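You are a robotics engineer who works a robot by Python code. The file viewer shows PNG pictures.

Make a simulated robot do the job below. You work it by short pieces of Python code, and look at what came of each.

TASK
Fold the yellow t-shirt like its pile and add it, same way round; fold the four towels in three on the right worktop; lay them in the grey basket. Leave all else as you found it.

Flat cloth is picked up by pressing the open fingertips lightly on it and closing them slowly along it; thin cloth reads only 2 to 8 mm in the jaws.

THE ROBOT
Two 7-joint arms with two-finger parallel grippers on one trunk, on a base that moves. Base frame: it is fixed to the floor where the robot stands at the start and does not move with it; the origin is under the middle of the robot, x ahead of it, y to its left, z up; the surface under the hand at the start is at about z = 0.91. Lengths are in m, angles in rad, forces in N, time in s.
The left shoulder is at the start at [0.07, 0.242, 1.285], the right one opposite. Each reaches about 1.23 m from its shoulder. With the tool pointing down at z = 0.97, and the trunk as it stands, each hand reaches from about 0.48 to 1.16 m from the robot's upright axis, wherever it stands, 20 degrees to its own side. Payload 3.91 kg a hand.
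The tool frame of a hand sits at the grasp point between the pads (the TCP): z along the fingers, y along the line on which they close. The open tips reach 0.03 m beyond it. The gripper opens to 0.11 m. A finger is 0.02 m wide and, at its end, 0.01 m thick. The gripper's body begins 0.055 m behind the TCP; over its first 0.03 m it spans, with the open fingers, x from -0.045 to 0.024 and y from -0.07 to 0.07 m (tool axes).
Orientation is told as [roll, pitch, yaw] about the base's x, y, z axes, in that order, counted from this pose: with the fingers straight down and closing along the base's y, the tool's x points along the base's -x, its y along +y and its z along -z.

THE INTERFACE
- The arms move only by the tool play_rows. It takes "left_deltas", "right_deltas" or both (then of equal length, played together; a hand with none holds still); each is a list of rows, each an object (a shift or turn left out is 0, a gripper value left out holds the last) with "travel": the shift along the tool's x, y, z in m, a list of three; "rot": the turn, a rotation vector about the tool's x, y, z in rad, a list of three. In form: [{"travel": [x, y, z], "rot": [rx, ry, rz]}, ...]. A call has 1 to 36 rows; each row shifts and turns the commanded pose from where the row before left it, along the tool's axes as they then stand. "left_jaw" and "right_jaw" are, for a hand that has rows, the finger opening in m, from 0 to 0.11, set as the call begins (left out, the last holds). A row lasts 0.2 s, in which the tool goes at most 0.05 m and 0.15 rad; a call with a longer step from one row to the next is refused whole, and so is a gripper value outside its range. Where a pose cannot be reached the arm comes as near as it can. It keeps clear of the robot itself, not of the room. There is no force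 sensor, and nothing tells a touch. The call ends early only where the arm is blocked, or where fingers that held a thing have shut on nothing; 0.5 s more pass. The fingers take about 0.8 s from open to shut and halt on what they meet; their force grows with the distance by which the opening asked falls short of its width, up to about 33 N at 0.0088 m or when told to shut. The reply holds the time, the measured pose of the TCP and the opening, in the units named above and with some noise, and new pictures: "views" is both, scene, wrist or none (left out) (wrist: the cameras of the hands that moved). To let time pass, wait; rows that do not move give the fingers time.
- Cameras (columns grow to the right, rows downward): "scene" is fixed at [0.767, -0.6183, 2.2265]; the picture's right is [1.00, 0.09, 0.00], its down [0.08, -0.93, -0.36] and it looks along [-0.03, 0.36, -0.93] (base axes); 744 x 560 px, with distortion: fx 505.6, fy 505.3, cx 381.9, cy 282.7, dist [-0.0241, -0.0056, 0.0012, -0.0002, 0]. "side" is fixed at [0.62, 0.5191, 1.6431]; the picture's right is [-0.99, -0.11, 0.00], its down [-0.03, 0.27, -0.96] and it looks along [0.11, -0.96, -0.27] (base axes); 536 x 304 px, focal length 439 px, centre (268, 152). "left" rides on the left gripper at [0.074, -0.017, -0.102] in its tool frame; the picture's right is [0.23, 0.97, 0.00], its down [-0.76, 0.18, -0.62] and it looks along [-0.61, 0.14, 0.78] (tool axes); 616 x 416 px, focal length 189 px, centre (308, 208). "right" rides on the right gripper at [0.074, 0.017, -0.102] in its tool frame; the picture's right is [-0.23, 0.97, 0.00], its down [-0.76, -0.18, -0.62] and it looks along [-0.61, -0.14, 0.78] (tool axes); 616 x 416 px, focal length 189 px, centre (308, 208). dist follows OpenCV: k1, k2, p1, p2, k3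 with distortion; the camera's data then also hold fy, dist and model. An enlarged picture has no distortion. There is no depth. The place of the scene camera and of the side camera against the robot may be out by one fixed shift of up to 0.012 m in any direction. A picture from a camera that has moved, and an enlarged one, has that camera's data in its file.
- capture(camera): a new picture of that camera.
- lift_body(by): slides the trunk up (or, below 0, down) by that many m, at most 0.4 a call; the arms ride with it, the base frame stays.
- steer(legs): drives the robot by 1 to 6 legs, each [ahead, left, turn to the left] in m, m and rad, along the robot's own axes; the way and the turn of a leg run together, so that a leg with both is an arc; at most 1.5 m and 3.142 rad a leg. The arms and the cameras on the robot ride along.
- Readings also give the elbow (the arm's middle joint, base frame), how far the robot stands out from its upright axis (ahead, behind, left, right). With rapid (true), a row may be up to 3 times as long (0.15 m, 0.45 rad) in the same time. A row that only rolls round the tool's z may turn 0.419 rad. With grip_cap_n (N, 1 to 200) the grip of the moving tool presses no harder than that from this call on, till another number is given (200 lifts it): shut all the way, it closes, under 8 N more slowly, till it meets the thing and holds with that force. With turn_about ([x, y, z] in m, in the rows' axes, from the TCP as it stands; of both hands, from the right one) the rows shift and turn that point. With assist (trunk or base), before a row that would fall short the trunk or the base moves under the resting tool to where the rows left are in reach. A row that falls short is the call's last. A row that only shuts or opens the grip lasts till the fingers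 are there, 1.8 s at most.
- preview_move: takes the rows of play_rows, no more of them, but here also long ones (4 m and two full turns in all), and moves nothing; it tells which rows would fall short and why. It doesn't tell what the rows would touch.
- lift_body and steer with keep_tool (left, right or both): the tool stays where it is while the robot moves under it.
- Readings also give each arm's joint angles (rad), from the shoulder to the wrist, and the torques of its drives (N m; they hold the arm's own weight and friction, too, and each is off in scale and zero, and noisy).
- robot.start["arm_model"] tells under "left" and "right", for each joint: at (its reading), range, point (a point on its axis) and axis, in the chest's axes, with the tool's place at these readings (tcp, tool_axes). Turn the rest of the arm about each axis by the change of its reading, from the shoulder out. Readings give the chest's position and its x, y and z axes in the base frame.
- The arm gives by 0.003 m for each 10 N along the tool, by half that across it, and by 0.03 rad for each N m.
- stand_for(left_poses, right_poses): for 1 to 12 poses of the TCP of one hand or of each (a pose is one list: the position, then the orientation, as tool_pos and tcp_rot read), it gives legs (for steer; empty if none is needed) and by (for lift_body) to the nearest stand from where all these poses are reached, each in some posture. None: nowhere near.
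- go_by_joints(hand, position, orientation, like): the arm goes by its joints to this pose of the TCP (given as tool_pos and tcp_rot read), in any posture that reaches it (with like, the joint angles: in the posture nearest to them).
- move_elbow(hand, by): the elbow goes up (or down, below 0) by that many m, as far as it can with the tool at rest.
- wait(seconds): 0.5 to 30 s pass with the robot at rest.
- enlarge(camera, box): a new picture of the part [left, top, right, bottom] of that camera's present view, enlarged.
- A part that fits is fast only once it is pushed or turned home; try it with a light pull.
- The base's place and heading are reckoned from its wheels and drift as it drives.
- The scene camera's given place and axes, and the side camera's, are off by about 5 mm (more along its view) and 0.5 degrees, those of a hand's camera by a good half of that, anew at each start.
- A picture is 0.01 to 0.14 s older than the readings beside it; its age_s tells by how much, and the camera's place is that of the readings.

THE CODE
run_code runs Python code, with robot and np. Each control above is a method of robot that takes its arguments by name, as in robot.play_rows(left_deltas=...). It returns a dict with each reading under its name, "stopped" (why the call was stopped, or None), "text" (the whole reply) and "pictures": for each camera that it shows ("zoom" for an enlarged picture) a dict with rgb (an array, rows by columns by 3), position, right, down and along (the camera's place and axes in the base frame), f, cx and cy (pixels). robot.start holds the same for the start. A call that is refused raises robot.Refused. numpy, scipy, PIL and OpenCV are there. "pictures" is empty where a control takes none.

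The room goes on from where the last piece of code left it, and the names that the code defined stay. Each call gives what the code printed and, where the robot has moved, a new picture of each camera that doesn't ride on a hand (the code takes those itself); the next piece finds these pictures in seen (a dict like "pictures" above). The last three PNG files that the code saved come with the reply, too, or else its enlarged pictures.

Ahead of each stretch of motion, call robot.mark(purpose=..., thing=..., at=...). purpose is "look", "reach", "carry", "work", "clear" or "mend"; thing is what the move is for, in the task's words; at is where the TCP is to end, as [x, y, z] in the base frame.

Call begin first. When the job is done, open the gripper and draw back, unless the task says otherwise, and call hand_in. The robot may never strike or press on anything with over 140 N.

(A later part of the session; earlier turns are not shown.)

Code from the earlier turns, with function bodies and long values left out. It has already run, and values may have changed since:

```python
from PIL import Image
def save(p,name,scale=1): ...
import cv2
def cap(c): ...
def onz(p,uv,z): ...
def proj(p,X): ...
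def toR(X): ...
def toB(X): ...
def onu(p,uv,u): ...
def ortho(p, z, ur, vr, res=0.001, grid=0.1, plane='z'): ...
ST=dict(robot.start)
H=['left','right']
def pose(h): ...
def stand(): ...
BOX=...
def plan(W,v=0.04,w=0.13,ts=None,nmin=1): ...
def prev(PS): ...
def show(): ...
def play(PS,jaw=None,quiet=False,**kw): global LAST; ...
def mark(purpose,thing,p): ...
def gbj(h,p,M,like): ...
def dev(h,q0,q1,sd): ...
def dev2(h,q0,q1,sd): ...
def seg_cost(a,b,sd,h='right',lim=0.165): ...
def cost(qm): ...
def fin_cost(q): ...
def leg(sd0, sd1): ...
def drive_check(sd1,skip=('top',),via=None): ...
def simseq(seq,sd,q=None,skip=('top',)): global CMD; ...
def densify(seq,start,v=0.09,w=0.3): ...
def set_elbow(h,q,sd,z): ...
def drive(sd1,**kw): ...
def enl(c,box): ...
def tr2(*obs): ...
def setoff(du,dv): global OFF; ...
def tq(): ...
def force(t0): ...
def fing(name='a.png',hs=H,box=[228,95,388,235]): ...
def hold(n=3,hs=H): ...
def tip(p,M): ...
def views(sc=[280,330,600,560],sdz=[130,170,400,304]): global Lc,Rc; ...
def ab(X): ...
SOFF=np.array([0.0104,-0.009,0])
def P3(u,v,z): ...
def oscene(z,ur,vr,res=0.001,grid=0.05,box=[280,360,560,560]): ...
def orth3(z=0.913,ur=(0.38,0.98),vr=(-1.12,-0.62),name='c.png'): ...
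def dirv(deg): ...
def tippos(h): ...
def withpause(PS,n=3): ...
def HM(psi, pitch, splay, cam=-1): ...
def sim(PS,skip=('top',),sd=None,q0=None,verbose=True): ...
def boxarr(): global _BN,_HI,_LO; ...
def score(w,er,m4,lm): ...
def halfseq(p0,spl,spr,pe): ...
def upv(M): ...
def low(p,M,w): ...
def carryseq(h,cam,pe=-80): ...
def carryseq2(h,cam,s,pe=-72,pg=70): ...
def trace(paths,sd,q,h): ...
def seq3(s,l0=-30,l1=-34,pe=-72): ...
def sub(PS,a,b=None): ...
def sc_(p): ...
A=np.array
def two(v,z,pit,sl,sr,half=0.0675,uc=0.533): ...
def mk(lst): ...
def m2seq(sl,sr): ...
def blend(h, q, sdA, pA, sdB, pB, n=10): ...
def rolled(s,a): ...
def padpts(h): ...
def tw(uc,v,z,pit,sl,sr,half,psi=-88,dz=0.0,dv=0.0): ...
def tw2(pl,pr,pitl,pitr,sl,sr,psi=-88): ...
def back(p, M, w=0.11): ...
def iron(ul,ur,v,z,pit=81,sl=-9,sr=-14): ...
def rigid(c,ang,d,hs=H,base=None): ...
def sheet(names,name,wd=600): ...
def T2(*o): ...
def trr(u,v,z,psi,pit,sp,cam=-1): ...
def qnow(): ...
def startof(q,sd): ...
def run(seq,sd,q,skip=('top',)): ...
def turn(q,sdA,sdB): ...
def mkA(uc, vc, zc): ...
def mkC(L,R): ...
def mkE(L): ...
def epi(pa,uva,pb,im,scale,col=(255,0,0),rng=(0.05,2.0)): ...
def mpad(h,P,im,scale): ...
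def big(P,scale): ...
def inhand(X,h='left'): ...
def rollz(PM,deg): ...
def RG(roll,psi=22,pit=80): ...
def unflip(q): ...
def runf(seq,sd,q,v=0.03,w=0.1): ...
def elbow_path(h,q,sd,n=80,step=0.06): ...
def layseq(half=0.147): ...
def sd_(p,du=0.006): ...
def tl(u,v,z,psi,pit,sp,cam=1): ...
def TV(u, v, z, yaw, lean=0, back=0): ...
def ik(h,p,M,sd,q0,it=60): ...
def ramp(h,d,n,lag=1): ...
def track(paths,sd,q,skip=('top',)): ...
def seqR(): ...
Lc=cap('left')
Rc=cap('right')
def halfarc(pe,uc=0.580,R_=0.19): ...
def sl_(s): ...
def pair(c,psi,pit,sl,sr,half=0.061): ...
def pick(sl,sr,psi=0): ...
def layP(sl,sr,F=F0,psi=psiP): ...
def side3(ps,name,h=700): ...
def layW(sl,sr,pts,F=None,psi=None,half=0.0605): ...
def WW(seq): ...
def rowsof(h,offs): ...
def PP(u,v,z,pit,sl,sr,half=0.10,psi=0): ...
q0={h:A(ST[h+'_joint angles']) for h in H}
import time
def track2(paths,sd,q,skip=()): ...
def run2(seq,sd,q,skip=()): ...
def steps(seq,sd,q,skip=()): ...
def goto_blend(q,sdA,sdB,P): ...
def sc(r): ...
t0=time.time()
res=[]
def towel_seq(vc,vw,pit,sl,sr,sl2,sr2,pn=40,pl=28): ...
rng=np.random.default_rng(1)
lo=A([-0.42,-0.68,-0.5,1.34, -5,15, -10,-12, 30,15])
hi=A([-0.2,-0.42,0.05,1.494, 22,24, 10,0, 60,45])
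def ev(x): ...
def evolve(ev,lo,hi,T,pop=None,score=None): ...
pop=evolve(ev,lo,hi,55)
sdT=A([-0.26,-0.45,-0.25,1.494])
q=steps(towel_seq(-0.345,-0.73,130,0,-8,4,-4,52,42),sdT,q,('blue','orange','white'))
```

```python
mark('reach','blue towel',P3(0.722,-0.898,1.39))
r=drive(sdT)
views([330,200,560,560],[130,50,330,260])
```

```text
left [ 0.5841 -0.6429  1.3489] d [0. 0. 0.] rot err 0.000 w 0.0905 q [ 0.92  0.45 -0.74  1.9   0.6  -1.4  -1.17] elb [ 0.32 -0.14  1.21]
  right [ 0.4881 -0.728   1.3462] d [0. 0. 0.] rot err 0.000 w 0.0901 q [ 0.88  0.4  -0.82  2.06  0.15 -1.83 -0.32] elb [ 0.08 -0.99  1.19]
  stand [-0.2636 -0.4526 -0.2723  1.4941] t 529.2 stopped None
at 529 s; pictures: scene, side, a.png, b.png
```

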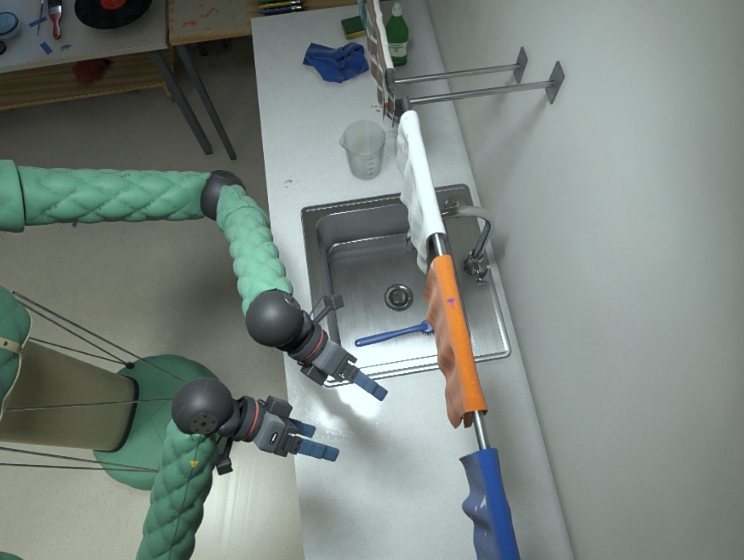

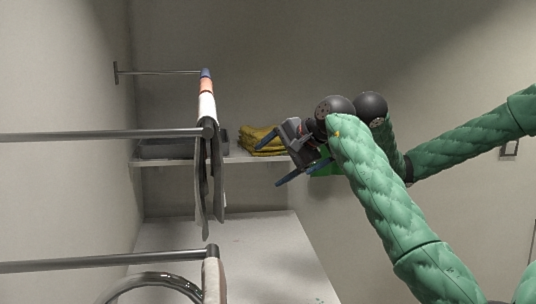

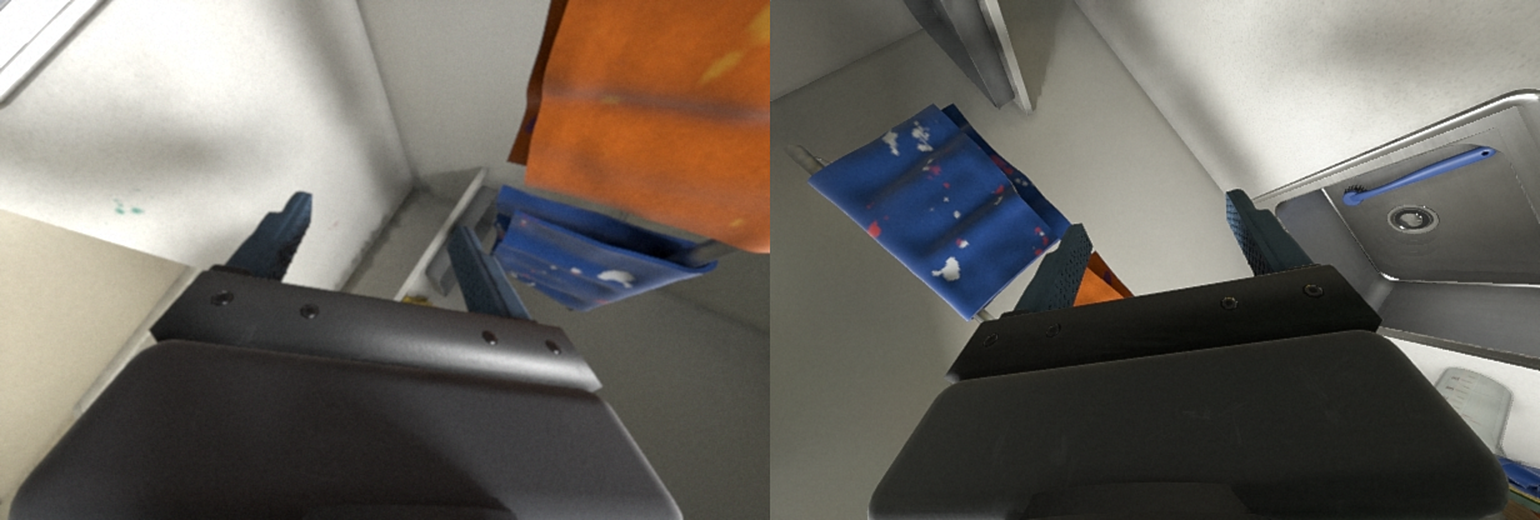

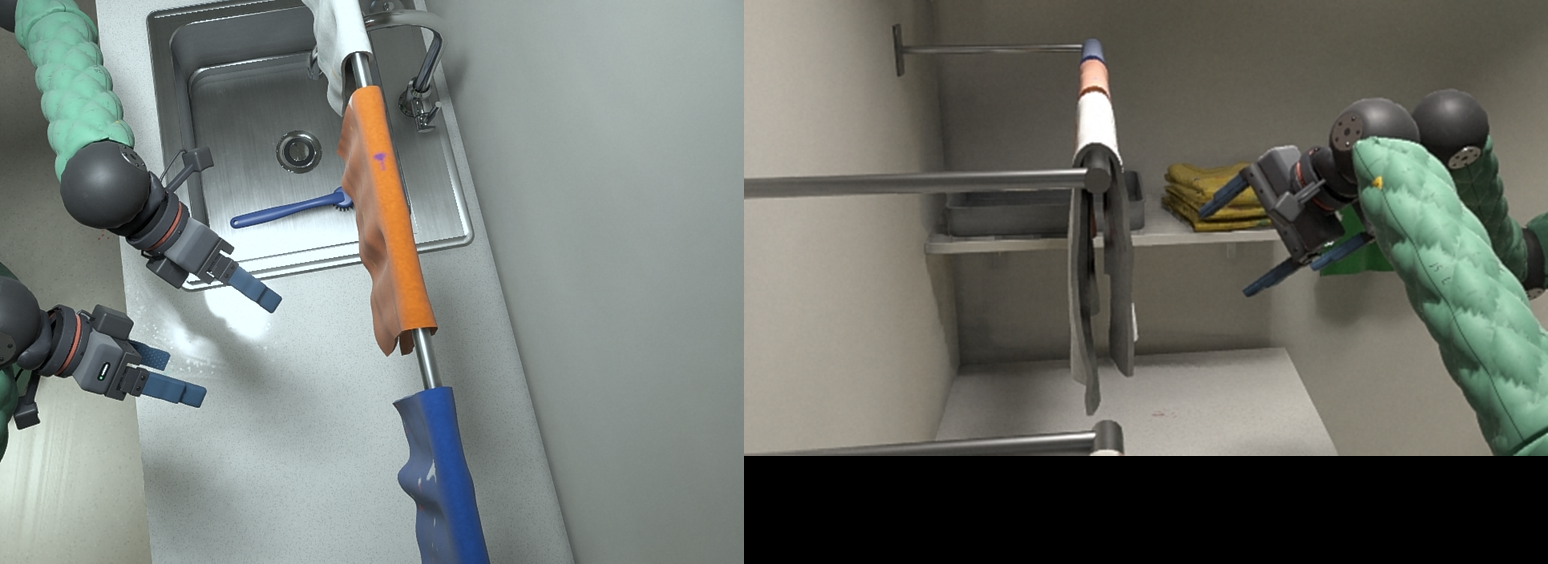

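```python
ZL=enl('left',[380,120,590,260]); ZR=enl('right',[10,70,270,270]); ZS=sc_(enl('scene',[430,430,560,560]))
save(ZL,'a.png',2); save(ZR,'b.png',2); save(ZS,'d.png',1.5); print(SOFF)
```

```text
[ 0.0104 -0.009   0.    ]
at 529 s; pictures: a.png, b.png, d.png
```

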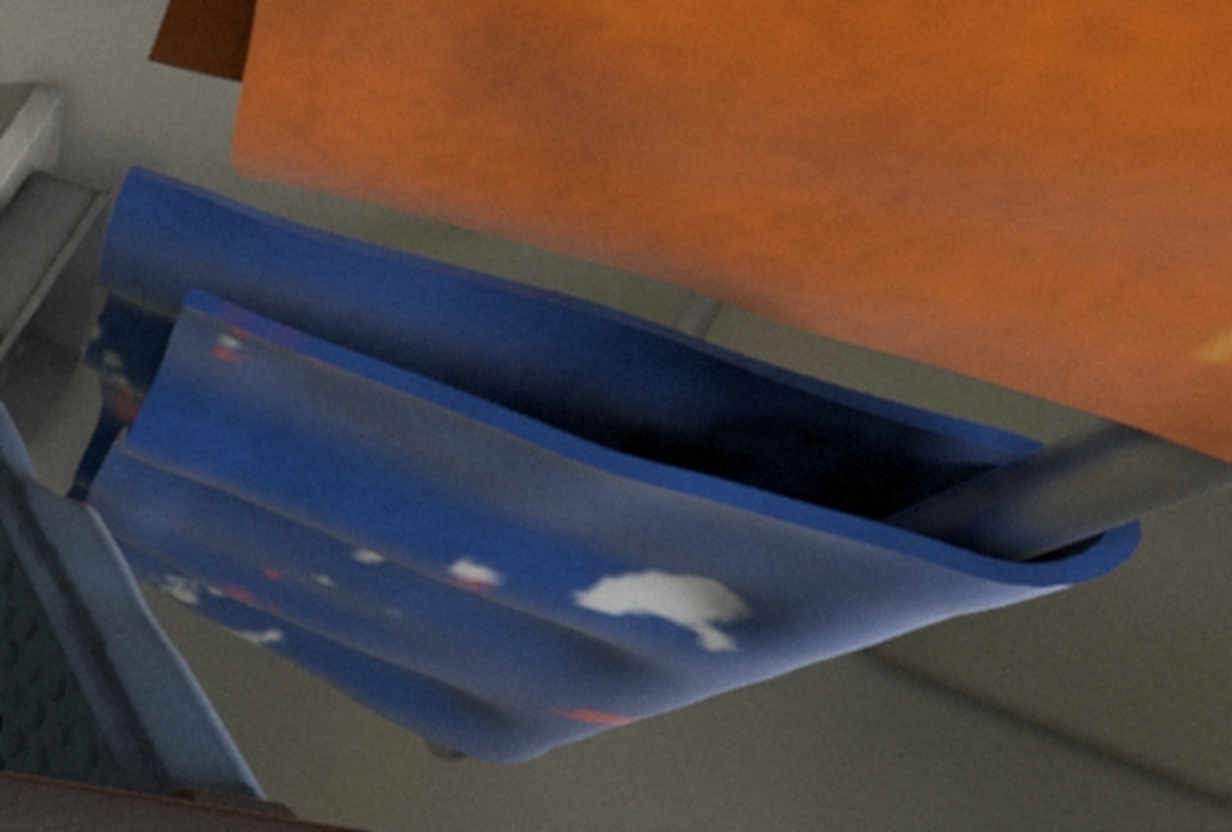

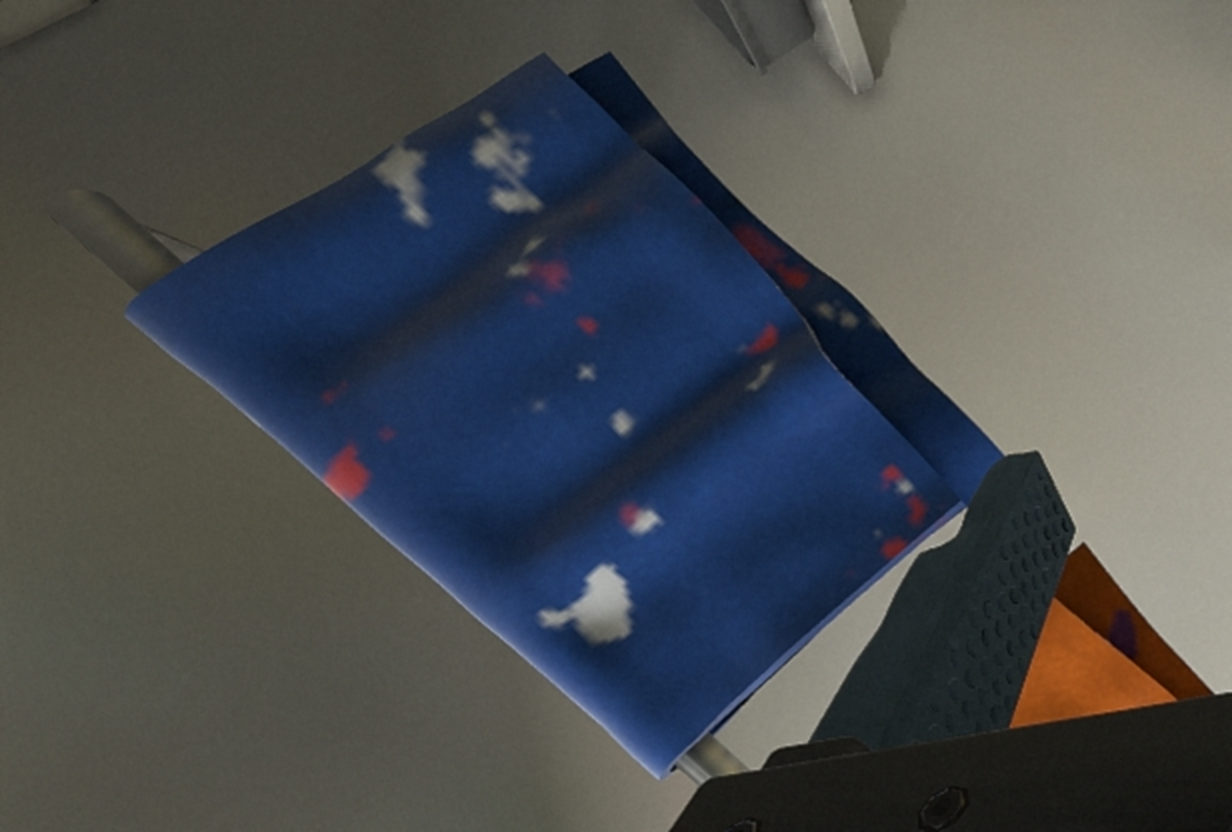

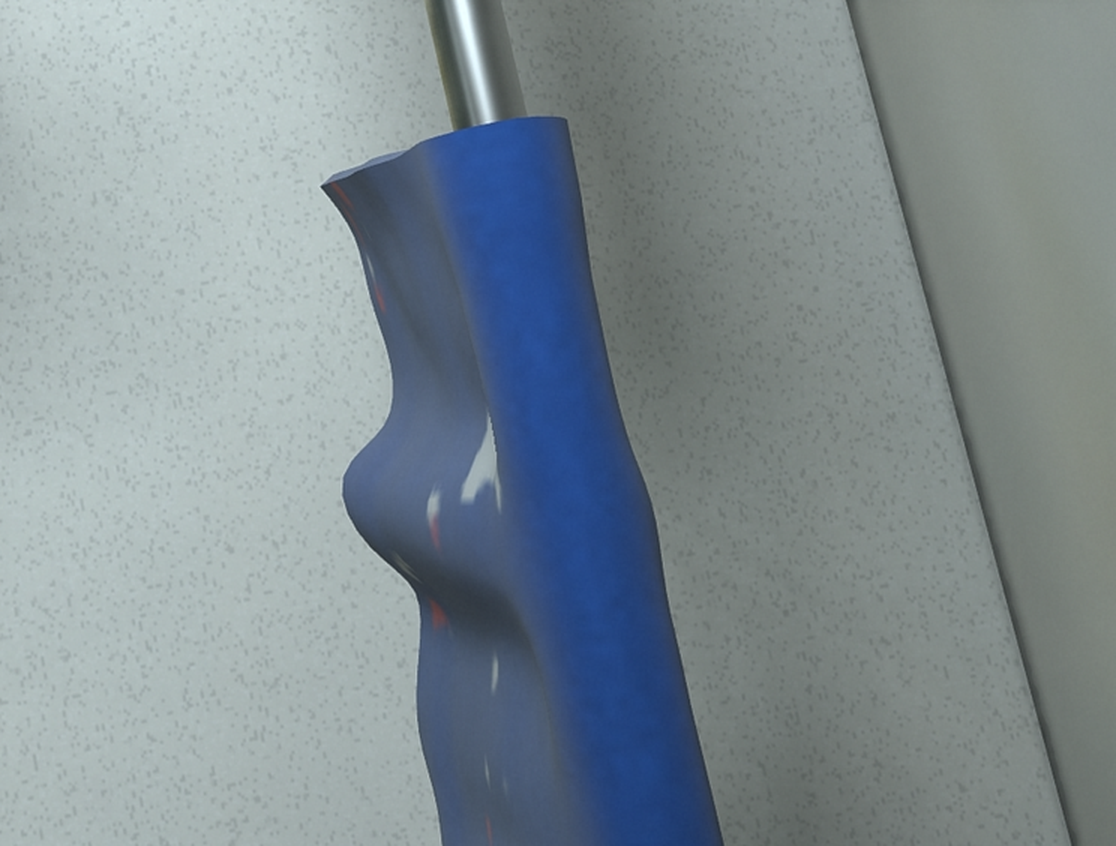

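```python
h2=lambda x,y:A([x,y])/2
print('FL',T2((ZL,h2(184,303)),(ZR,h2(960,503))),T2((ZL,h2(184,303)),(ZS,A([322,187])/1.5)),T2((ZR,h2(960,503)),(ZS,A([322,187])/1.5)))
print('blob',T2((ZL,h2(665,600)),(ZR,h2(598,602))))
print('clusterR',T2((ZL,h2(182,590)),(ZR,h2(503,163))),T2((ZL,h2(262,637)),(ZR,h2(402,183))))
print('redL',T2((ZL,h2(228,350)),(ZR,h2(897,482))))
print('topL',T2((ZL,h2(1138,530)),(ZR,h2(662,778))))
for u in (0.70,0.71,0.72,0.73,0.745,0.76): print(u,'FR',onu(ZR,h2(545,53),u),'BR',onu(ZR,h2(609,53),u),'BL',onu(ZL,h2(132,170),u),'topR',onu(ZR,h2(126,314),u))
```

```text
FL (array([ 0.724, -0.805,  1.375]), array([0.0018, 0.0018])) (array([ 0.722, -0.796,  1.374]), array([0.0026, 0.0026])) (array([ 0.723, -0.8  ,  1.377]), array([0.0053, 0.0053]))
blob (array([ 0.729, -0.864,  1.499]), array([0.0007, 0.0007]))
clusterR (array([ 0.724, -1.005,  1.408]), array([0.002, 0.002])) (array([ 0.725, -1.017,  1.439]), array([0.0006, 0.0006]))
redL (array([ 0.73 , -0.829,  1.388]), array([0.0017, 0.0017]))
topL (array([ 0.746, -0.801,  1.536]), array([0.0011, 0.0011]))
0.7 FR [ 0.7    -1.0108  1.3717] BR [ 0.7    -1.0006  1.3554] BL [ 0.7    -0.7253  1.3623] topR [ 0.7    -1.0059  1.5195]
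0.71 FR [ 0.71   -1.0187  1.3715] BR [ 0.71   -1.0082  1.3547] BL [ 0.71   -0.7399  1.3591] topR [ 0.71   -1.0136  1.5237]
0.72 FR [ 0.72   -1.0267  1.3713] BR [ 0.72   -1.0158  1.354 ] BL [ 0.72   -0.7546  1.3558] topR [ 0.72   -1.0214  1.5279]
0.73 FR [ 0.73   -1.0346  1.371 ] BR [ 0.73   -1.0234  1.3532] BL [ 0.73   -0.7693  1.3526] topR [ 0.73   -1.0292  1.5321]
0.745 FR [ 0.745  -1.0464  1.3707] BR [ 0.745  -1.0349  1.3522] BL [ 0.745  -0.7913  1.3477] topR [ 0.745  -1.0408  1.5384]
0.76 FR [ 0.76   -1.0583  1.3703] BR [ 0.76   -1.0463  1.3511] BL [ 0.76   -0.8133  1.3428] topR [ 0.76   -1.0525  1.5447]
at 529 s; pictures: none, as the robot has not moved
```

```python
ur=(0.30,1.05);vr=(-1.40,-0.45)
S0=enl('scene',[280,360,560,560]); 
Image.fromarray(np.hstack([ortho(Lc,0.911,ur,vr,res=0.0018,grid=0.1),ortho(Rc,0.911,ur,vr,res=0.0018,grid=0.1),ortho(sc_(cap('scene')),0.911,ur,vr,res=0.0018,grid=0.1)])).save('a.png')
ZL2=enl('left',[290,110,420,260]); ZR2=enl('right',[90,0,260,110])
Image.fromarray(np.hstack([big(ZL2,1.25),big(ZR2,1.25)])).save('b.png')
Sx=sc_(enl('scene',[270,340,410,480])); im=big(Sx,1.5).copy()
for h in H:
    p,M=pose(h); w=ST[h+'_grip_width']
    for s in (-1,1):
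        for x in (-0.01,0.01):
            for y in (0,0.01):
                uv=proj(Sx,toB(p+M@A([x,s*(w/2+y),0.03])))[0]*1.5; cv2.circle(im,tuple(uv.round().astype(int).tolist()),2,(255,0,0),-1)
Image.fromarray(im).save('d.png')
```

```text
at 529 s; pictures: a.png, b.png, d.png
```

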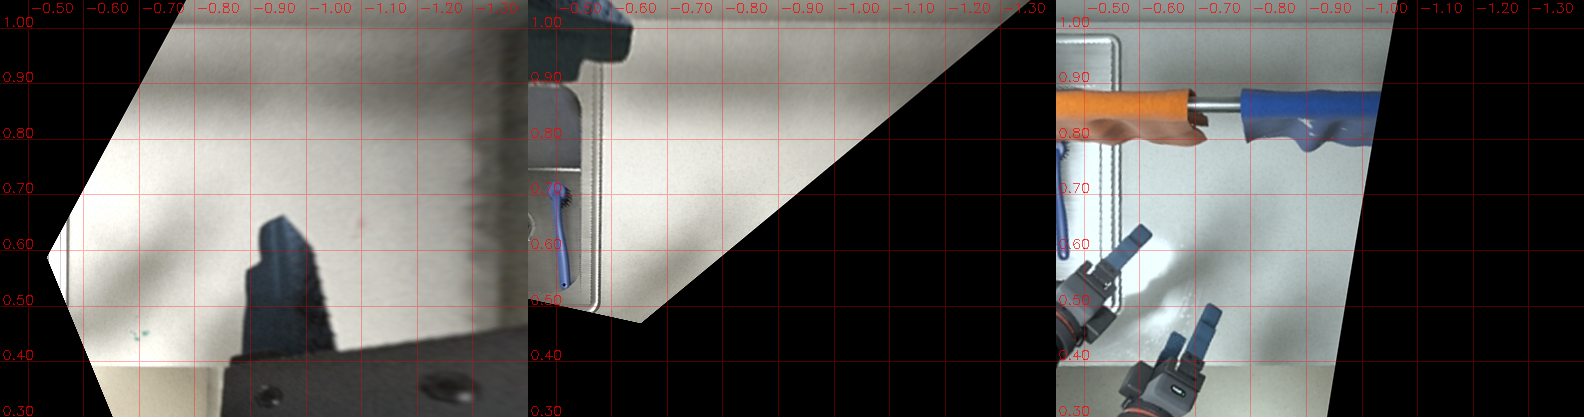

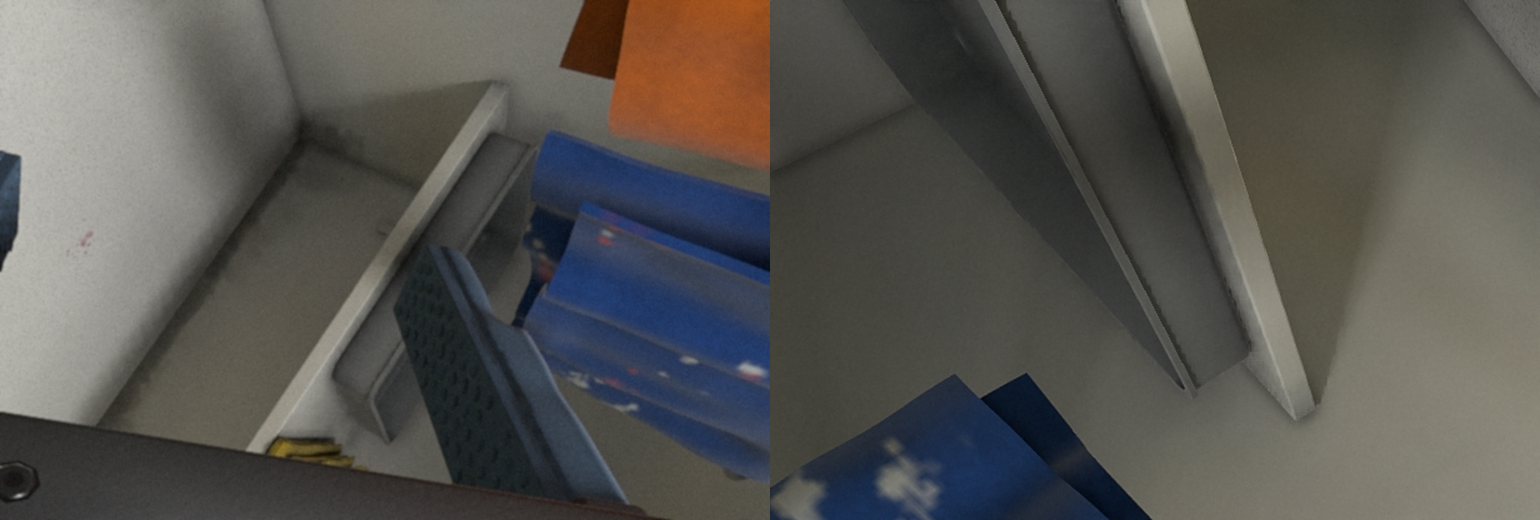

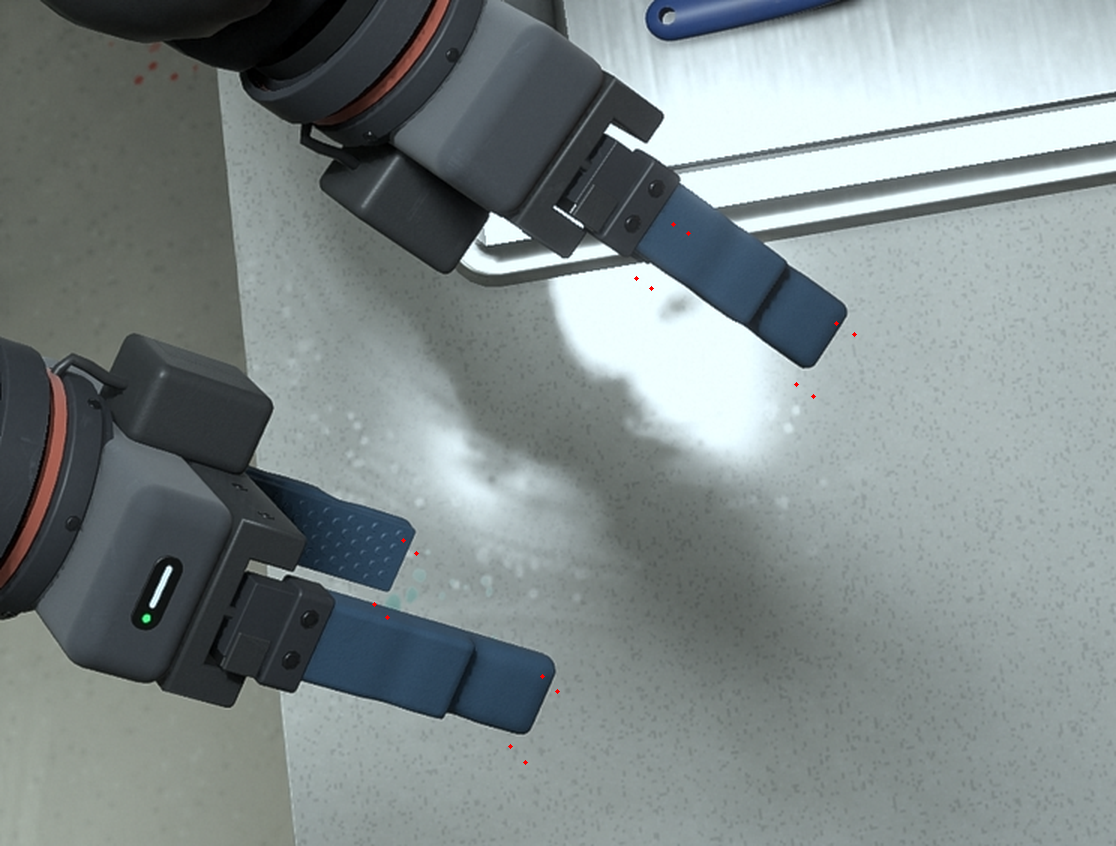

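```python
SOFF=A([0.011,-0.0165,0])
g=lambda x,y:A([x,y])/1.25
print('shelf far corner',T2((ZL2,g(505,85)),(ZR2,g(1297-770,418))))
print('basket far rim corner',T2((ZL2,g(533,145)),(ZR2,g(1192-770,394))))
print('shelf edge L',toR(onz(ZL2,g(262,450),1.22)),toR(onz(ZL2,g(400,255),1.22)),'R',toR(onz(ZR2,g(1145-770,5),1.22)))
print('pile corner',toR(onz(ZL2,g(272,440),1.23)))
for k in ('rail','brk','white','orange','blue','shelf','basket','pile','wallR','green','grail','tap'): print(k,BOX[k])
```

```text
shelf far corner (array([ 1.007, -1.127,  1.215]), array([0.0046, 0.0046]))
basket far rim corner (array([ 0.969, -1.148,  1.265]), array([0.0038, 0.0038]))
shelf edge L [ 0.5667 -1.0916  1.22  ] [ 0.7931 -1.114   1.22  ] R [ 0.7408 -1.1218  1.22  ]
pile corner [ 0.5785 -1.0689  1.23  ]
rail (array([ 0.724, -1.064,  1.505]), array([ 0.75 , -0.194,  1.535]))
brk (array([ 0.734, -1.039,  1.51 ]), array([ 1.004, -1.019,  1.53 ]))
white (array([ 0.704, -0.474,  1.345]), array([ 0.764, -0.224,  1.53 ]))
orange (array([ 0.704, -0.744,  1.345]), array([ 0.764, -0.494,  1.53 ]))
blue (array([ 0.704, -1.024,  1.345]), array([ 0.764, -0.779,  1.53 ]))
shelf (array([ 0.409, -1.354,  1.195]), array([ 1.004, -1.104,  1.22 ]))
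basket (array([ 0.668, -1.345,  1.22 ]), array([ 0.99 , -1.112,  1.282]))
pile (array([ 0.42, -1.32,  1.22]), array([ 0.635, -1.095,  1.3  ]))
wallR (array([-1.996, -2.004,  0.   ]), array([ 2.004, -1.354,  3.   ]))
green (array([ 0.094, -1.324,  1.07 ]), array([ 0.339, -1.279,  1.275]))
grail (array([ 0.044, -1.354,  1.24 ]), array([ 0.424, -1.284,  1.27 ]))
tap (array([ 0.734, -0.364,  0.91 ]), array([ 0.974, -0.244,  1.27 ]))
at 529 s; pictures: none, as the robot has not moved
```

```python
def shiftbox(du,dv):
    for k in BOX: BOX[k]=(BOX[k][0]+A([du,dv,0]),BOX[k][1]+A([du,dv,0]))
    boxarr()
shiftbox(0.008,-0.017)
def railpose(E,pit,sp,cam,w,depth=0.024,gap=0.004,psi=0,backoff=0.0):
    # E: point of the flap's lower edge; lower pad passes 'gap' under it, tip 'depth' beyond it
    M=HM(psi,pit,sp,cam); return low(A(E)+(depth-backoff)*M[:,2]-gap*upv(M),M,w)
EL=P3(0.728,-0.823,1.375); ER=P3(0.729,-1.007,1.371)
for pit in (130,140,148):
  for sl in (0,8):
    pre={'left':railpose(EL,pit,sl,1,0.045,backoff=0.075),'right':railpose(ER,pit,22,-1,0.045,backoff=0.075)}
    gr={'left':railpose(EL,pit,sl,1,0.045),'right':railpose(ER,pit,22,-1,0.045)}
    S=towel_seq(-0.915,-0.745,pit,sl,22,sl,10,52,42); S[0]=('pre',WW([pre])); S[1]=('grasp',WW([gr]))
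    qn={h:A(ST[h+'_joint angles']) for h in H}
    print(pit,sl); steps(S[:3],stand(),qn,('blue',))
```

```text
130 0
pre    ((0.015, 'arms 6'), 0.0, (0.26, 'l q2 5'), (0.49, 'l q5 4')) (array([ 0.82, -0.04, -0.84,  1.19, -1.69, -1.06,  0.15]), array([ 0.26, -0.4 ,  1.14])) (array([ 0.83,  0.51, -0.85,  1.39, -1.41, -0.9 ,  0.71]), array([ 0.04, -1.04,  1.18]))
grasp  ((0.042, 'arms 0'), 0.0, (0.27, 'l q2 0'), (0.15, 'r q4 0')) (array([ 0.92, -0.06, -0.81,  1.08, -1.67, -1.01,  0.19]), array([ 0.29, -0.41,  1.19])) (array([ 0.94,  0.47, -0.85,  1.24, -1.42, -0.83,  0.76]), array([ 0.09, -1.03,  1.22]))
pull   ((0.045, 'arms 0'), 0.0, (0.03, 'l q2 7'), (0.49, 'r q5 1')) (array([ 0.21, -0.09, -0.6 ,  2.13, -0.52, -1.8 , -0.94]), array([-0.01, -0.34,  0.97])) (array([ 0.83,  0.94, -1.16,  2.22,  0.41, -1.35, -0.55]), array([-0.11, -1.18,  1.27]))
130 8
pre    ((0.04, 'arms 2'), 0.0, (0.25, 'l q2 5'), (0.66, 'l q5 4')) (array([ 0.75, -0.01, -0.76,  1.28, -1.77, -0.85,  0.16]), array([ 0.24, -0.37,  1.12])) (array([ 0.83,  0.51, -0.84,  1.39, -1.41, -0.89,  0.71]), array([ 0.04, -1.04,  1.18]))
grasp  ((0.047, 'r pile s9 0'), 0.0, (0.25, 'l q2 0'), (0.15, 'r q4 0')) (array([ 0.87, -0.04, -0.74,  1.14, -1.75, -0.82,  0.2 ]), array([ 0.28, -0.4 ,  1.16])) (array([ 0.94,  0.46, -0.84,  1.24, -1.42, -0.83,  0.76]), array([ 0.09, -1.03,  1.22]))
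pull   ((0.049, 'r pile s9 0'), 0.0, (0.01, 'l q2 5'), (0.53, 'l q7 1')) (array([ 0.16, -0.09, -0.54,  2.17, -0.41, -1.69, -0.99]), array([-0.03, -0.33,  0.97])) (array([ 0.83,  0.94, -1.16,  2.22,  0.41, -1.35, -0.55]), array([-0.11, -1.18,  1.27]))
140 0
pre    ((0.015, 'arms 6'), 0.0, (0.22, 'l q2 5'), (0.62, 'l q5 4')) (array([ 0.83, -0.06, -0.83,  1.05, -1.94, -1.13,  0.36]), array([ 0.26, -0.41,  1.15])) (array([ 0.86,  0.47, -0.89,  1.27, -1.6 , -1.04,  0.94]), array([ 0.07, -1.02,  1.19]))
grasp  ((0.042, 'arms 0'), 0.0, (0.26, 'l q2 0'), (0.12, 'r q4 0')) (array([ 0.93, -0.08, -0.8 ,  0.97, -1.92, -1.08,  0.39]), array([ 0.29, -0.42,  1.19])) (array([ 0.96,  0.43, -0.89,  1.15, -1.59, -0.98,  0.99]), array([ 0.1 , -1.01,  1.22]))
pull   ((0.044, 'arms 0'), 0.0, (0.01, 'l q2 6'), (0.52, 'r q5 2')) (array([ 0.19, -0.11, -0.59,  2.13, -0.54, -1.78, -0.96]), array([-0.02, -0.35,  0.97])) (array([ 0.83,  0.94, -1.16,  2.22,  0.41, -1.35, -0.55]), array([-0.11, -1.18,  1.27]))
140 8
pre    ((0.042, 'arms 3'), 0.0, (0.22, 'l q2 5'), (0.72, 'l q5 4')) (array([ 0.79, -0.02, -0.79,  1.15, -2.02, -0.95,  0.38]), array([ 0.25, -0.38,  1.13])) (array([ 0.86,  0.47, -0.89,  1.27, -1.6 , -1.04,  0.94]), array([ 0.07, -1.02,  1.19]))
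grasp  ((0.047, 'l orange s9 0'), 0.0, (0.27, 'l q2 0'), (0.12, 'r q4 0')) (array([ 0.89, -0.04, -0.76,  1.05, -2.  , -0.91,  0.41]), array([ 0.29, -0.4 ,  1.17])) (array([ 0.96,  0.43, -0.89,  1.15, -1.59, -0.98,  0.99]), array([ 0.1 , -1.01,  1.22]))
pull   ((0.046, 'l orange s3 0'), 0.0, (0.01, 'l q2 6'), (0.53, 'l q5 2')) (array([ 0.16, -0.09, -0.55,  2.17, -0.4 , -1.69, -0.99]), array([-0.03, -0.33,  0.97])) (array([ 0.83,  0.94, -1.16,  2.22,  0.41, -1.35, -0.55]), array([-0.11, -1.18,  1.27]))
148 0
pre    ((0.015, 'arms 7'), 0.0, (0.23, 'l q2 6'), (0.66, 'l q5 4')) (array([ 0.87, -0.09, -0.83,  0.92, -2.11, -1.22,  0.51]), array([ 0.27, -0.42,  1.16])) (array([ 0.89,  0.42, -0.92,  1.14, -1.71, -1.17,  1.1 ]), array([ 0.09, -1.  ,  1.19]))
grasp  ((0.042, 'arms 0'), 0.0, (0.27, 'l q2 0'), (0.09, 'r q1 0')) (array([ 0.96, -0.1 , -0.8 ,  0.87, -2.08, -1.17,  0.52]), array([ 0.29, -0.43,  1.2 ])) (array([ 0.99,  0.4 , -0.91,  1.05, -1.69, -1.11,  1.13]), array([ 0.12, -1.  ,  1.23]))
pull   ((0.044, 'arms 0'), 0.0, (0.02, 'l q2 4'), (0.53, 'r q5 2')) (array([ 0.2 , -0.09, -0.6 ,  2.13, -0.52, -1.79, -0.95]), array([-0.01, -0.34,  0.97])) (array([ 0.83,  0.94, -1.16,  2.22,  0.41, -1.35, -0.55]), array([-0.11, -1.18,  1.27]))
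148 8
pre    ((0.042, 'arms 5'), 0.0, (0.22, 'l q2 5'), (0.9, 'l q5 4')) (array([ 0.83, -0.02, -0.81,  1.02, -2.18, -1.06,  0.53]), array([ 0.27, -0.39,  1.14])) (array([ 0.89,  0.42, -0.92,  1.14, -1.71, -1.17,  1.1 ]), array([ 0.09, -1.  ,  1.19]))
grasp  ((0.046, 'l orange s9 0'), 0.0, (0.29, 'l q2 0'), (0.1, 'l q1 0')) (array([ 0.93, -0.05, -0.78,  0.95, -2.16, -1.01,  0.54]), array([ 0.29, -0.41,  1.19])) (array([ 0.99,  0.4 , -0.91,  1.05, -1.69, -1.11,  1.13]), array([ 0.12, -1.  ,  1.23]))
pull   ((0.043, 'l orange s3 0'), 0.0, (0.01, 'l q2 3'), (0.61, 'l q7 2')) (array([ 0.17, -0.07, -0.56,  2.17, -0.39, -1.71, -0.96]), array([-0.02, -0.32,  0.97])) (array([ 0.83,  0.94, -1.16,  2.22,  0.41, -1.35, -0.55]), array([-0.11, -1.18,  1.27]))
at 529 s; pictures: none, as the robot has not moved
```

```python
pitR,slR,srR=142,10,20
pre={'left':railpose(EL,pitR,slR,1,0.045,backoff=0.07),'right':railpose(ER,pitR,srR,-1,0.045,backoff=0.07)}
midp={'left':tl(0.625,-0.75,1.305,-18,92,4),'right':trr(0.60,-0.92,1.305,-16,94,4)}
PS=plan(WW([midp,pre]),v=0.04,w=0.11); sim(PS); prev(PS)
```

```text
sim left n 17 err 0.000 [ 0.84  0.04 -0.89  1.13 -1.96 -0.99  0.4 ] elb [ 0.28 -0.36  1.15] (0.27, 'q2', 12) [('blue', (0.094, 17)), ('orange', (0.098, 17)), ('white', (0.122, 0))]
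 sim right n 17 err 0.000 [ 0.83  0.43 -0.81  1.23 -1.74 -1.    1.02] elb [ 0.07 -1.    1.17] (0.19, 'q6', 0) [('pile', (0.067, 17)), ('shelf', (0.075, 17)), ('blue', (0.081, 17))]
 arms 0.035
 preview: every row is in reach
at 529 s; pictures: scene, side
```

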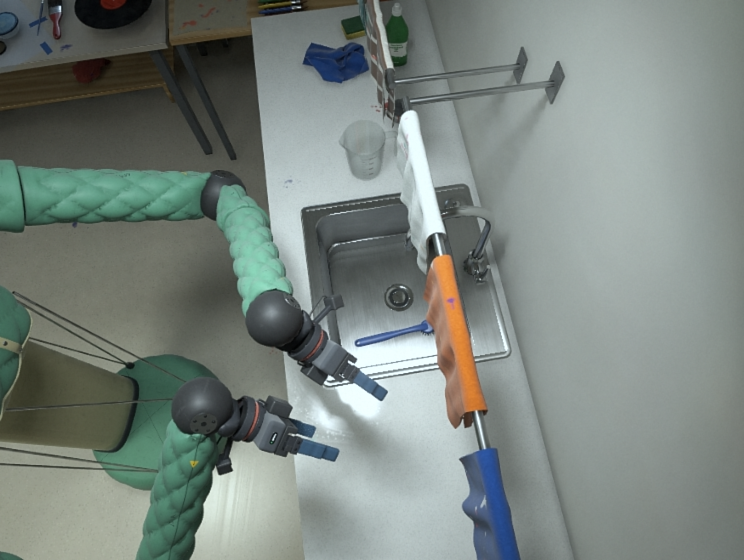

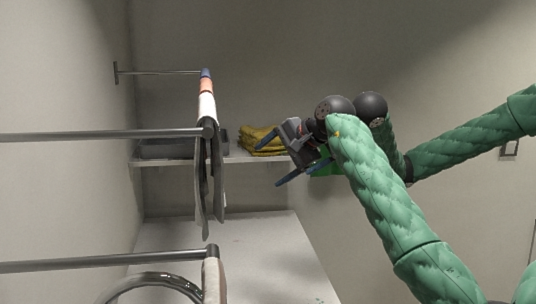

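```python
mark('reach','blue towel',P3(0.735,-0.915,1.405))
play(PS,jaw=0.042)
views([380,400,560,560],[160,60,330,230])
```

```text
left [ 0.6705 -0.8096  1.3251] d [ 3.2  0.2 -2.3] rot err 0.006 w 0.0424 q [ 0.84  0.05 -0.9   1.16 -1.94 -0.99  0.39] elb [ 0.27 -0.35  1.15]
  right [ 0.6732 -0.9808  1.3246] d [ 2.8  0.2 -1.5] rot err 0.003 w 0.0423 q [ 0.84  0.44 -0.83  1.25 -1.72 -1.01  1.  ] elb [ 0.06 -1.01  1.18]
  stand [-0.2636 -0.4527 -0.2723  1.4941] t 533.7 stopped None
at 534 s; pictures: scene, side, a.png, b.png
```

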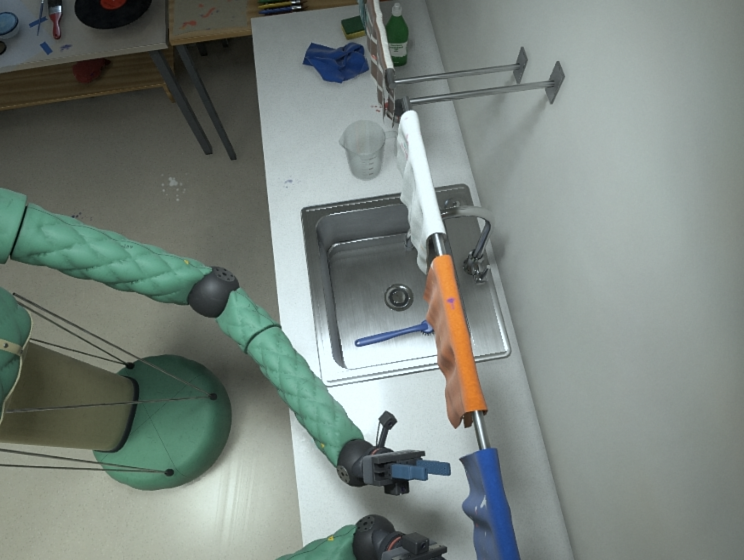

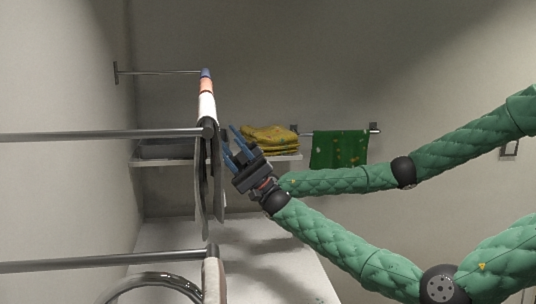

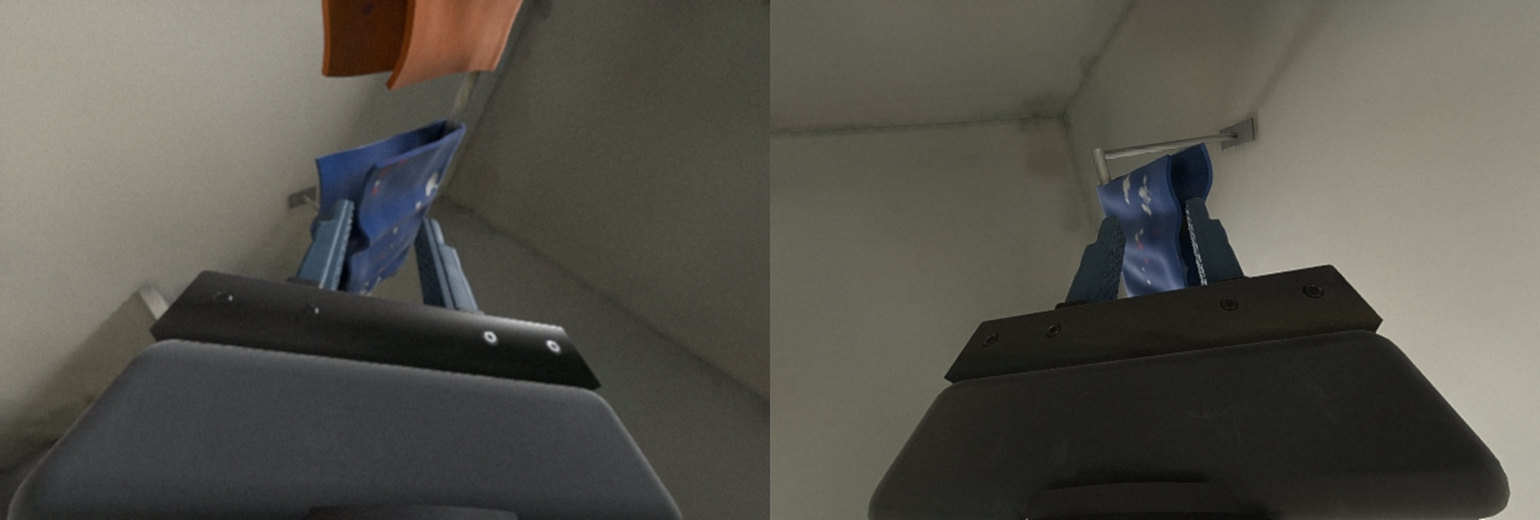

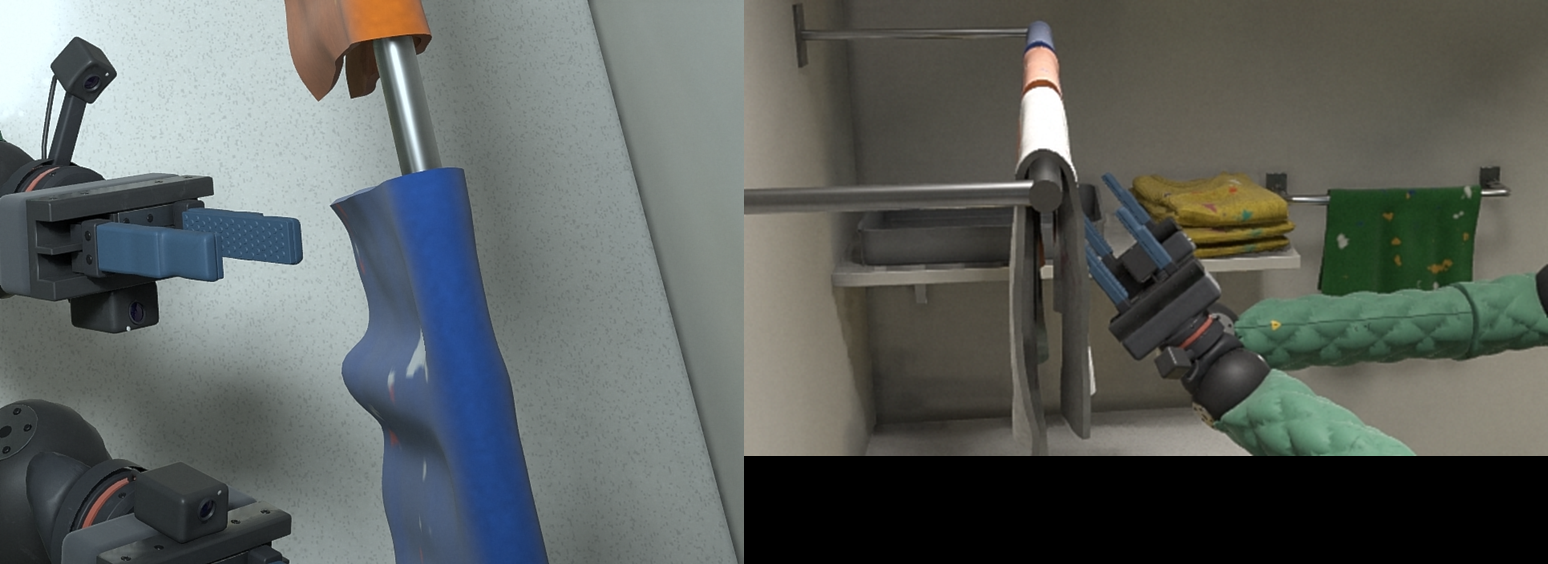

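```python
ZLo,ZRo=ZL,ZR
ZL=enl('left',[230,80,400,240]); ZR=enl('right',[230,90,400,240])
gr={'left':railpose(EL,pitR,slR,1,0.042),'right':railpose(ER,pitR,srR,-1,0.042)}
def drawpads(P,pose_,w,im,scale,col=(255,0,0),L=0.03):
    p,M=pose_
    for s in (-1,1):
        X=[p+M@A([x,s*w/2,z]) for x,z in ((-0.01,0.03-L),(-0.01,0.03),(0.01,0.03),(0.01,0.03-L))]
        uv=proj(P,toB(A(X)))*scale; cv2.polylines(im,[uv.round().astype('i4')],False,col,1)
ims=[]
for h,P,n in (('left',ZL,'a.png'),('right',ZR,'b.png')):
    im=big(P,2).copy(); drawpads(P,gr[h],0.042,im,2); drawpads(P,pose(h),0.042,im,2,(0,255,0)); Image.fromarray(im).save(n)
```

```text
at 534 s; pictures: a.png, b.png
```

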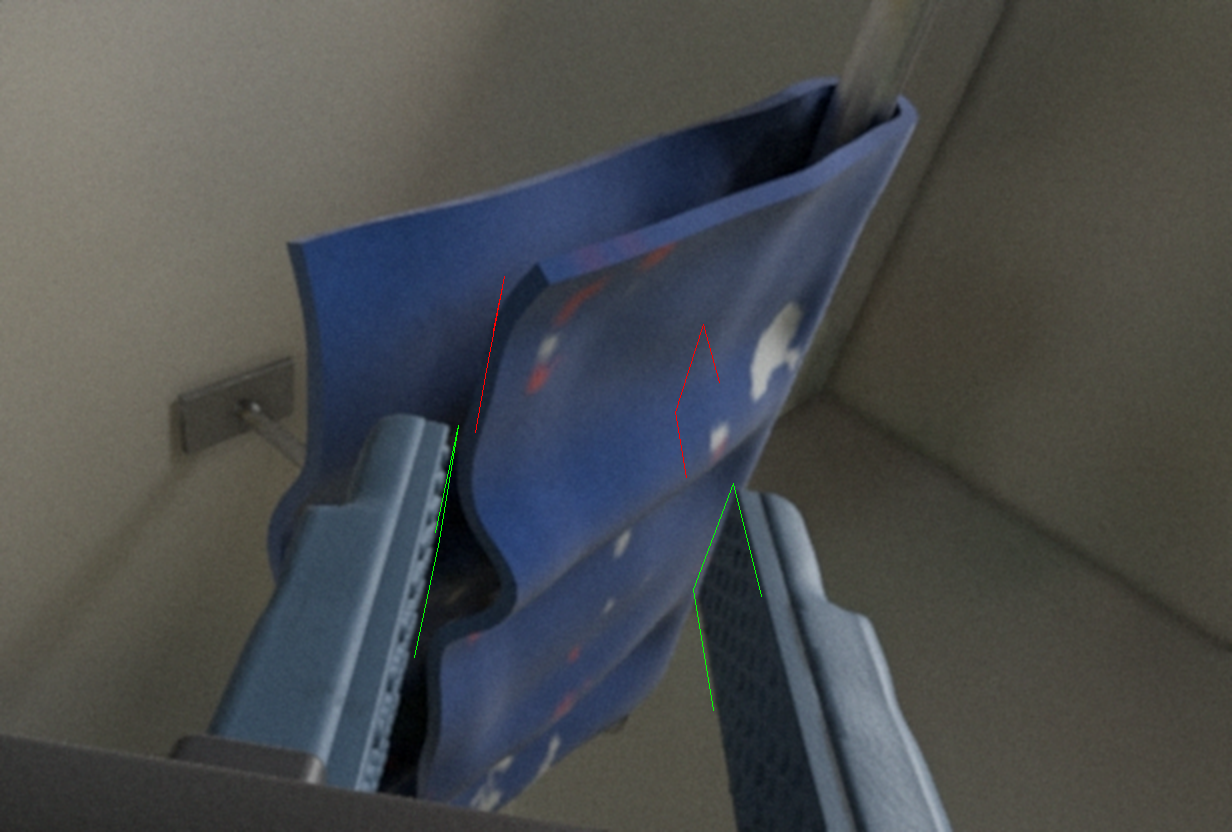

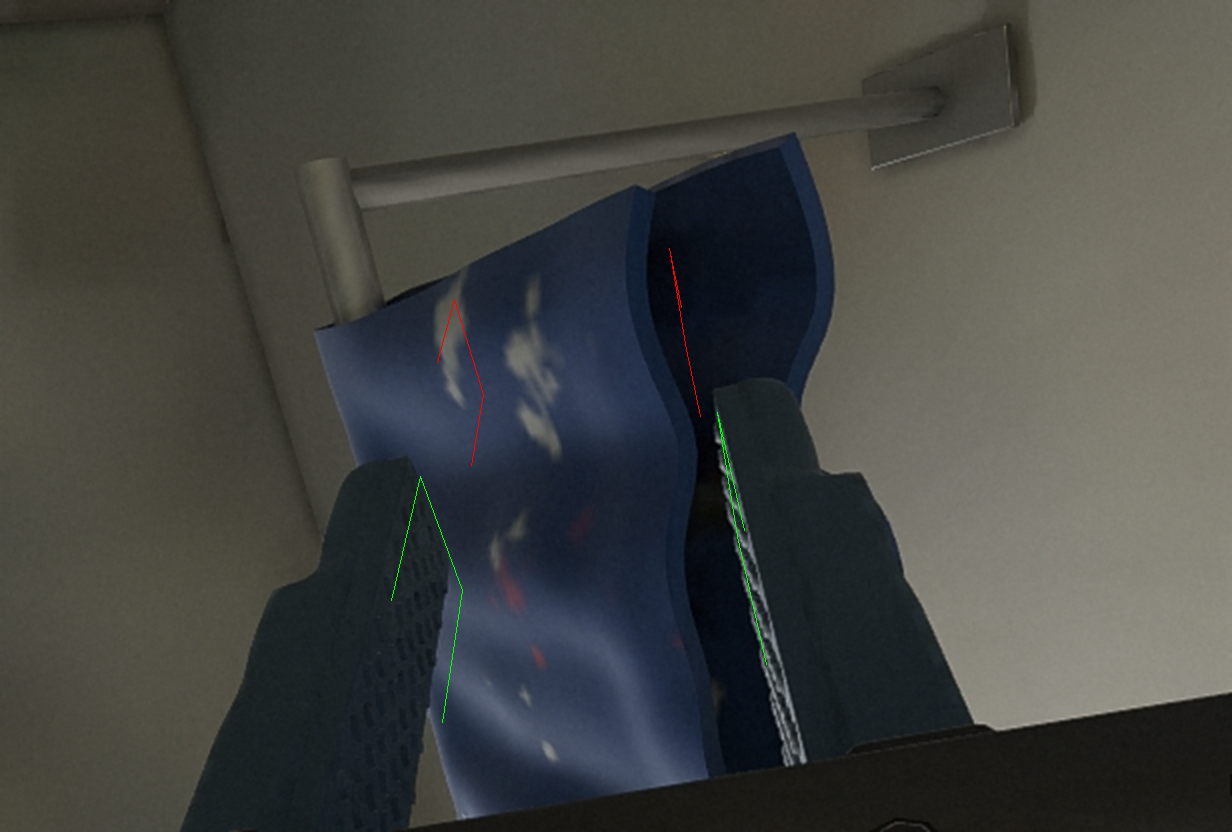

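```python
print('FL',T2((ZL,h2(549,286)),(ZLo,h2(184,303))),'BL',T2((ZL,h2(303,243)),(ZLo,h2(134,172))))
print('FR',T2((ZR,h2(635,186)),(ZRo,h2(545,53))),'BR',T2((ZR,h2(781,149)),(ZRo,h2(609,53))))
print('topR',T2((ZR,h2(315,330)),(ZRo,h2(126,314))),'topL',T2((ZL,h2(916,115)),(ZLo,h2(1138,530))))
for h in H: print(h,gr[h][0]+0.03*gr[h][1][:,2])
```

```text
FL (array([ 0.722, -0.801,  1.374]), array([0.0001, 0.0001])) BL (array([ 0.752, -0.802,  1.346]), array([0.0001, 0.0001]))
FR (array([ 0.729, -1.035,  1.371]), array([0.0003, 0.0003])) BR (array([ 0.745, -1.034,  1.352]), array([0., 0.]))
topR (array([ 0.728, -1.028,  1.532]), array([0.0008, 0.0008])) topL (array([ 0.735, -0.794,  1.531]), array([0.0063, 0.0063]))
left [ 0.7292 -0.8272  1.4041]
right [ 0.7295 -1.0152  1.3992]
at 534 s; pictures: none, as the robot has not moved
```

```python
EL=P3(0.727,-0.819,1.374); ER=P3(0.729,-1.007,1.371)
gr={'left':railpose(EL,pitR,slR,1,0.042,depth=0.025),'right':railpose(ER,pitR,srR,-1,0.042,depth=0.025,gap=0.002)}
PS=plan(WW([gr]),v=0.02,w=0.1)
play(PS)
La=enl('left',[230,100,400,260]); Ra=enl('right',[230,100,400,260])
play(hold(1),jaw=0.0,grip_cap_n=25)
Lb=enl('left',[230,100,400,260]); Rb=enl('right',[230,100,400,260])
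Image.fromarray(np.vstack([np.hstack([big(La,1.25),big(Ra,1.25)]),np.hstack([big(Lb,1.25),big(Rb,1.25)])])).save('a.png')
```

```text
left [ 0.7124 -0.8187  1.3789] d [ 1.8 -0.6 -1.7] rot err 0.006 w 0.0424 q [ 0.93  0.03 -0.88  1.08 -1.92 -0.95  0.41] elb [ 0.3  -0.37  1.19]
  right [ 0.7133 -1.005   1.3773] d [ 2.2  0.3 -1.7] rot err 0.003 w 0.0423 q [ 0.93  0.42 -0.82  1.15 -1.71 -0.95  1.03] elb [ 0.1  -1.    1.22]
  stand [-0.2636 -0.4527 -0.2723  1.4941] t 535.7 stopped None
  left [ 0.7125 -0.8188  1.3799] d [ 1.9 -0.7 -0.7] rot err 0.003 w 0.0032 q [ 0.93  0.03 -0.88  1.08 -1.92 -0.95  0.41] elb [ 0.3  -0.37  1.19]
  right [ 0.7128 -1.0049  1.3775] d [ 1.6  0.4 -1.5] rot err 0.005 w 0.003 q [ 0.93  0.42 -0.82  1.16 -1.7  -0.95  1.03] elb [ 0.09 -1.    1.21]
  stand [-0.2636 -0.4527 -0.2723  1.4941] t 537.5 stopped None
at 538 s; pictures: scene, side, a.png
```

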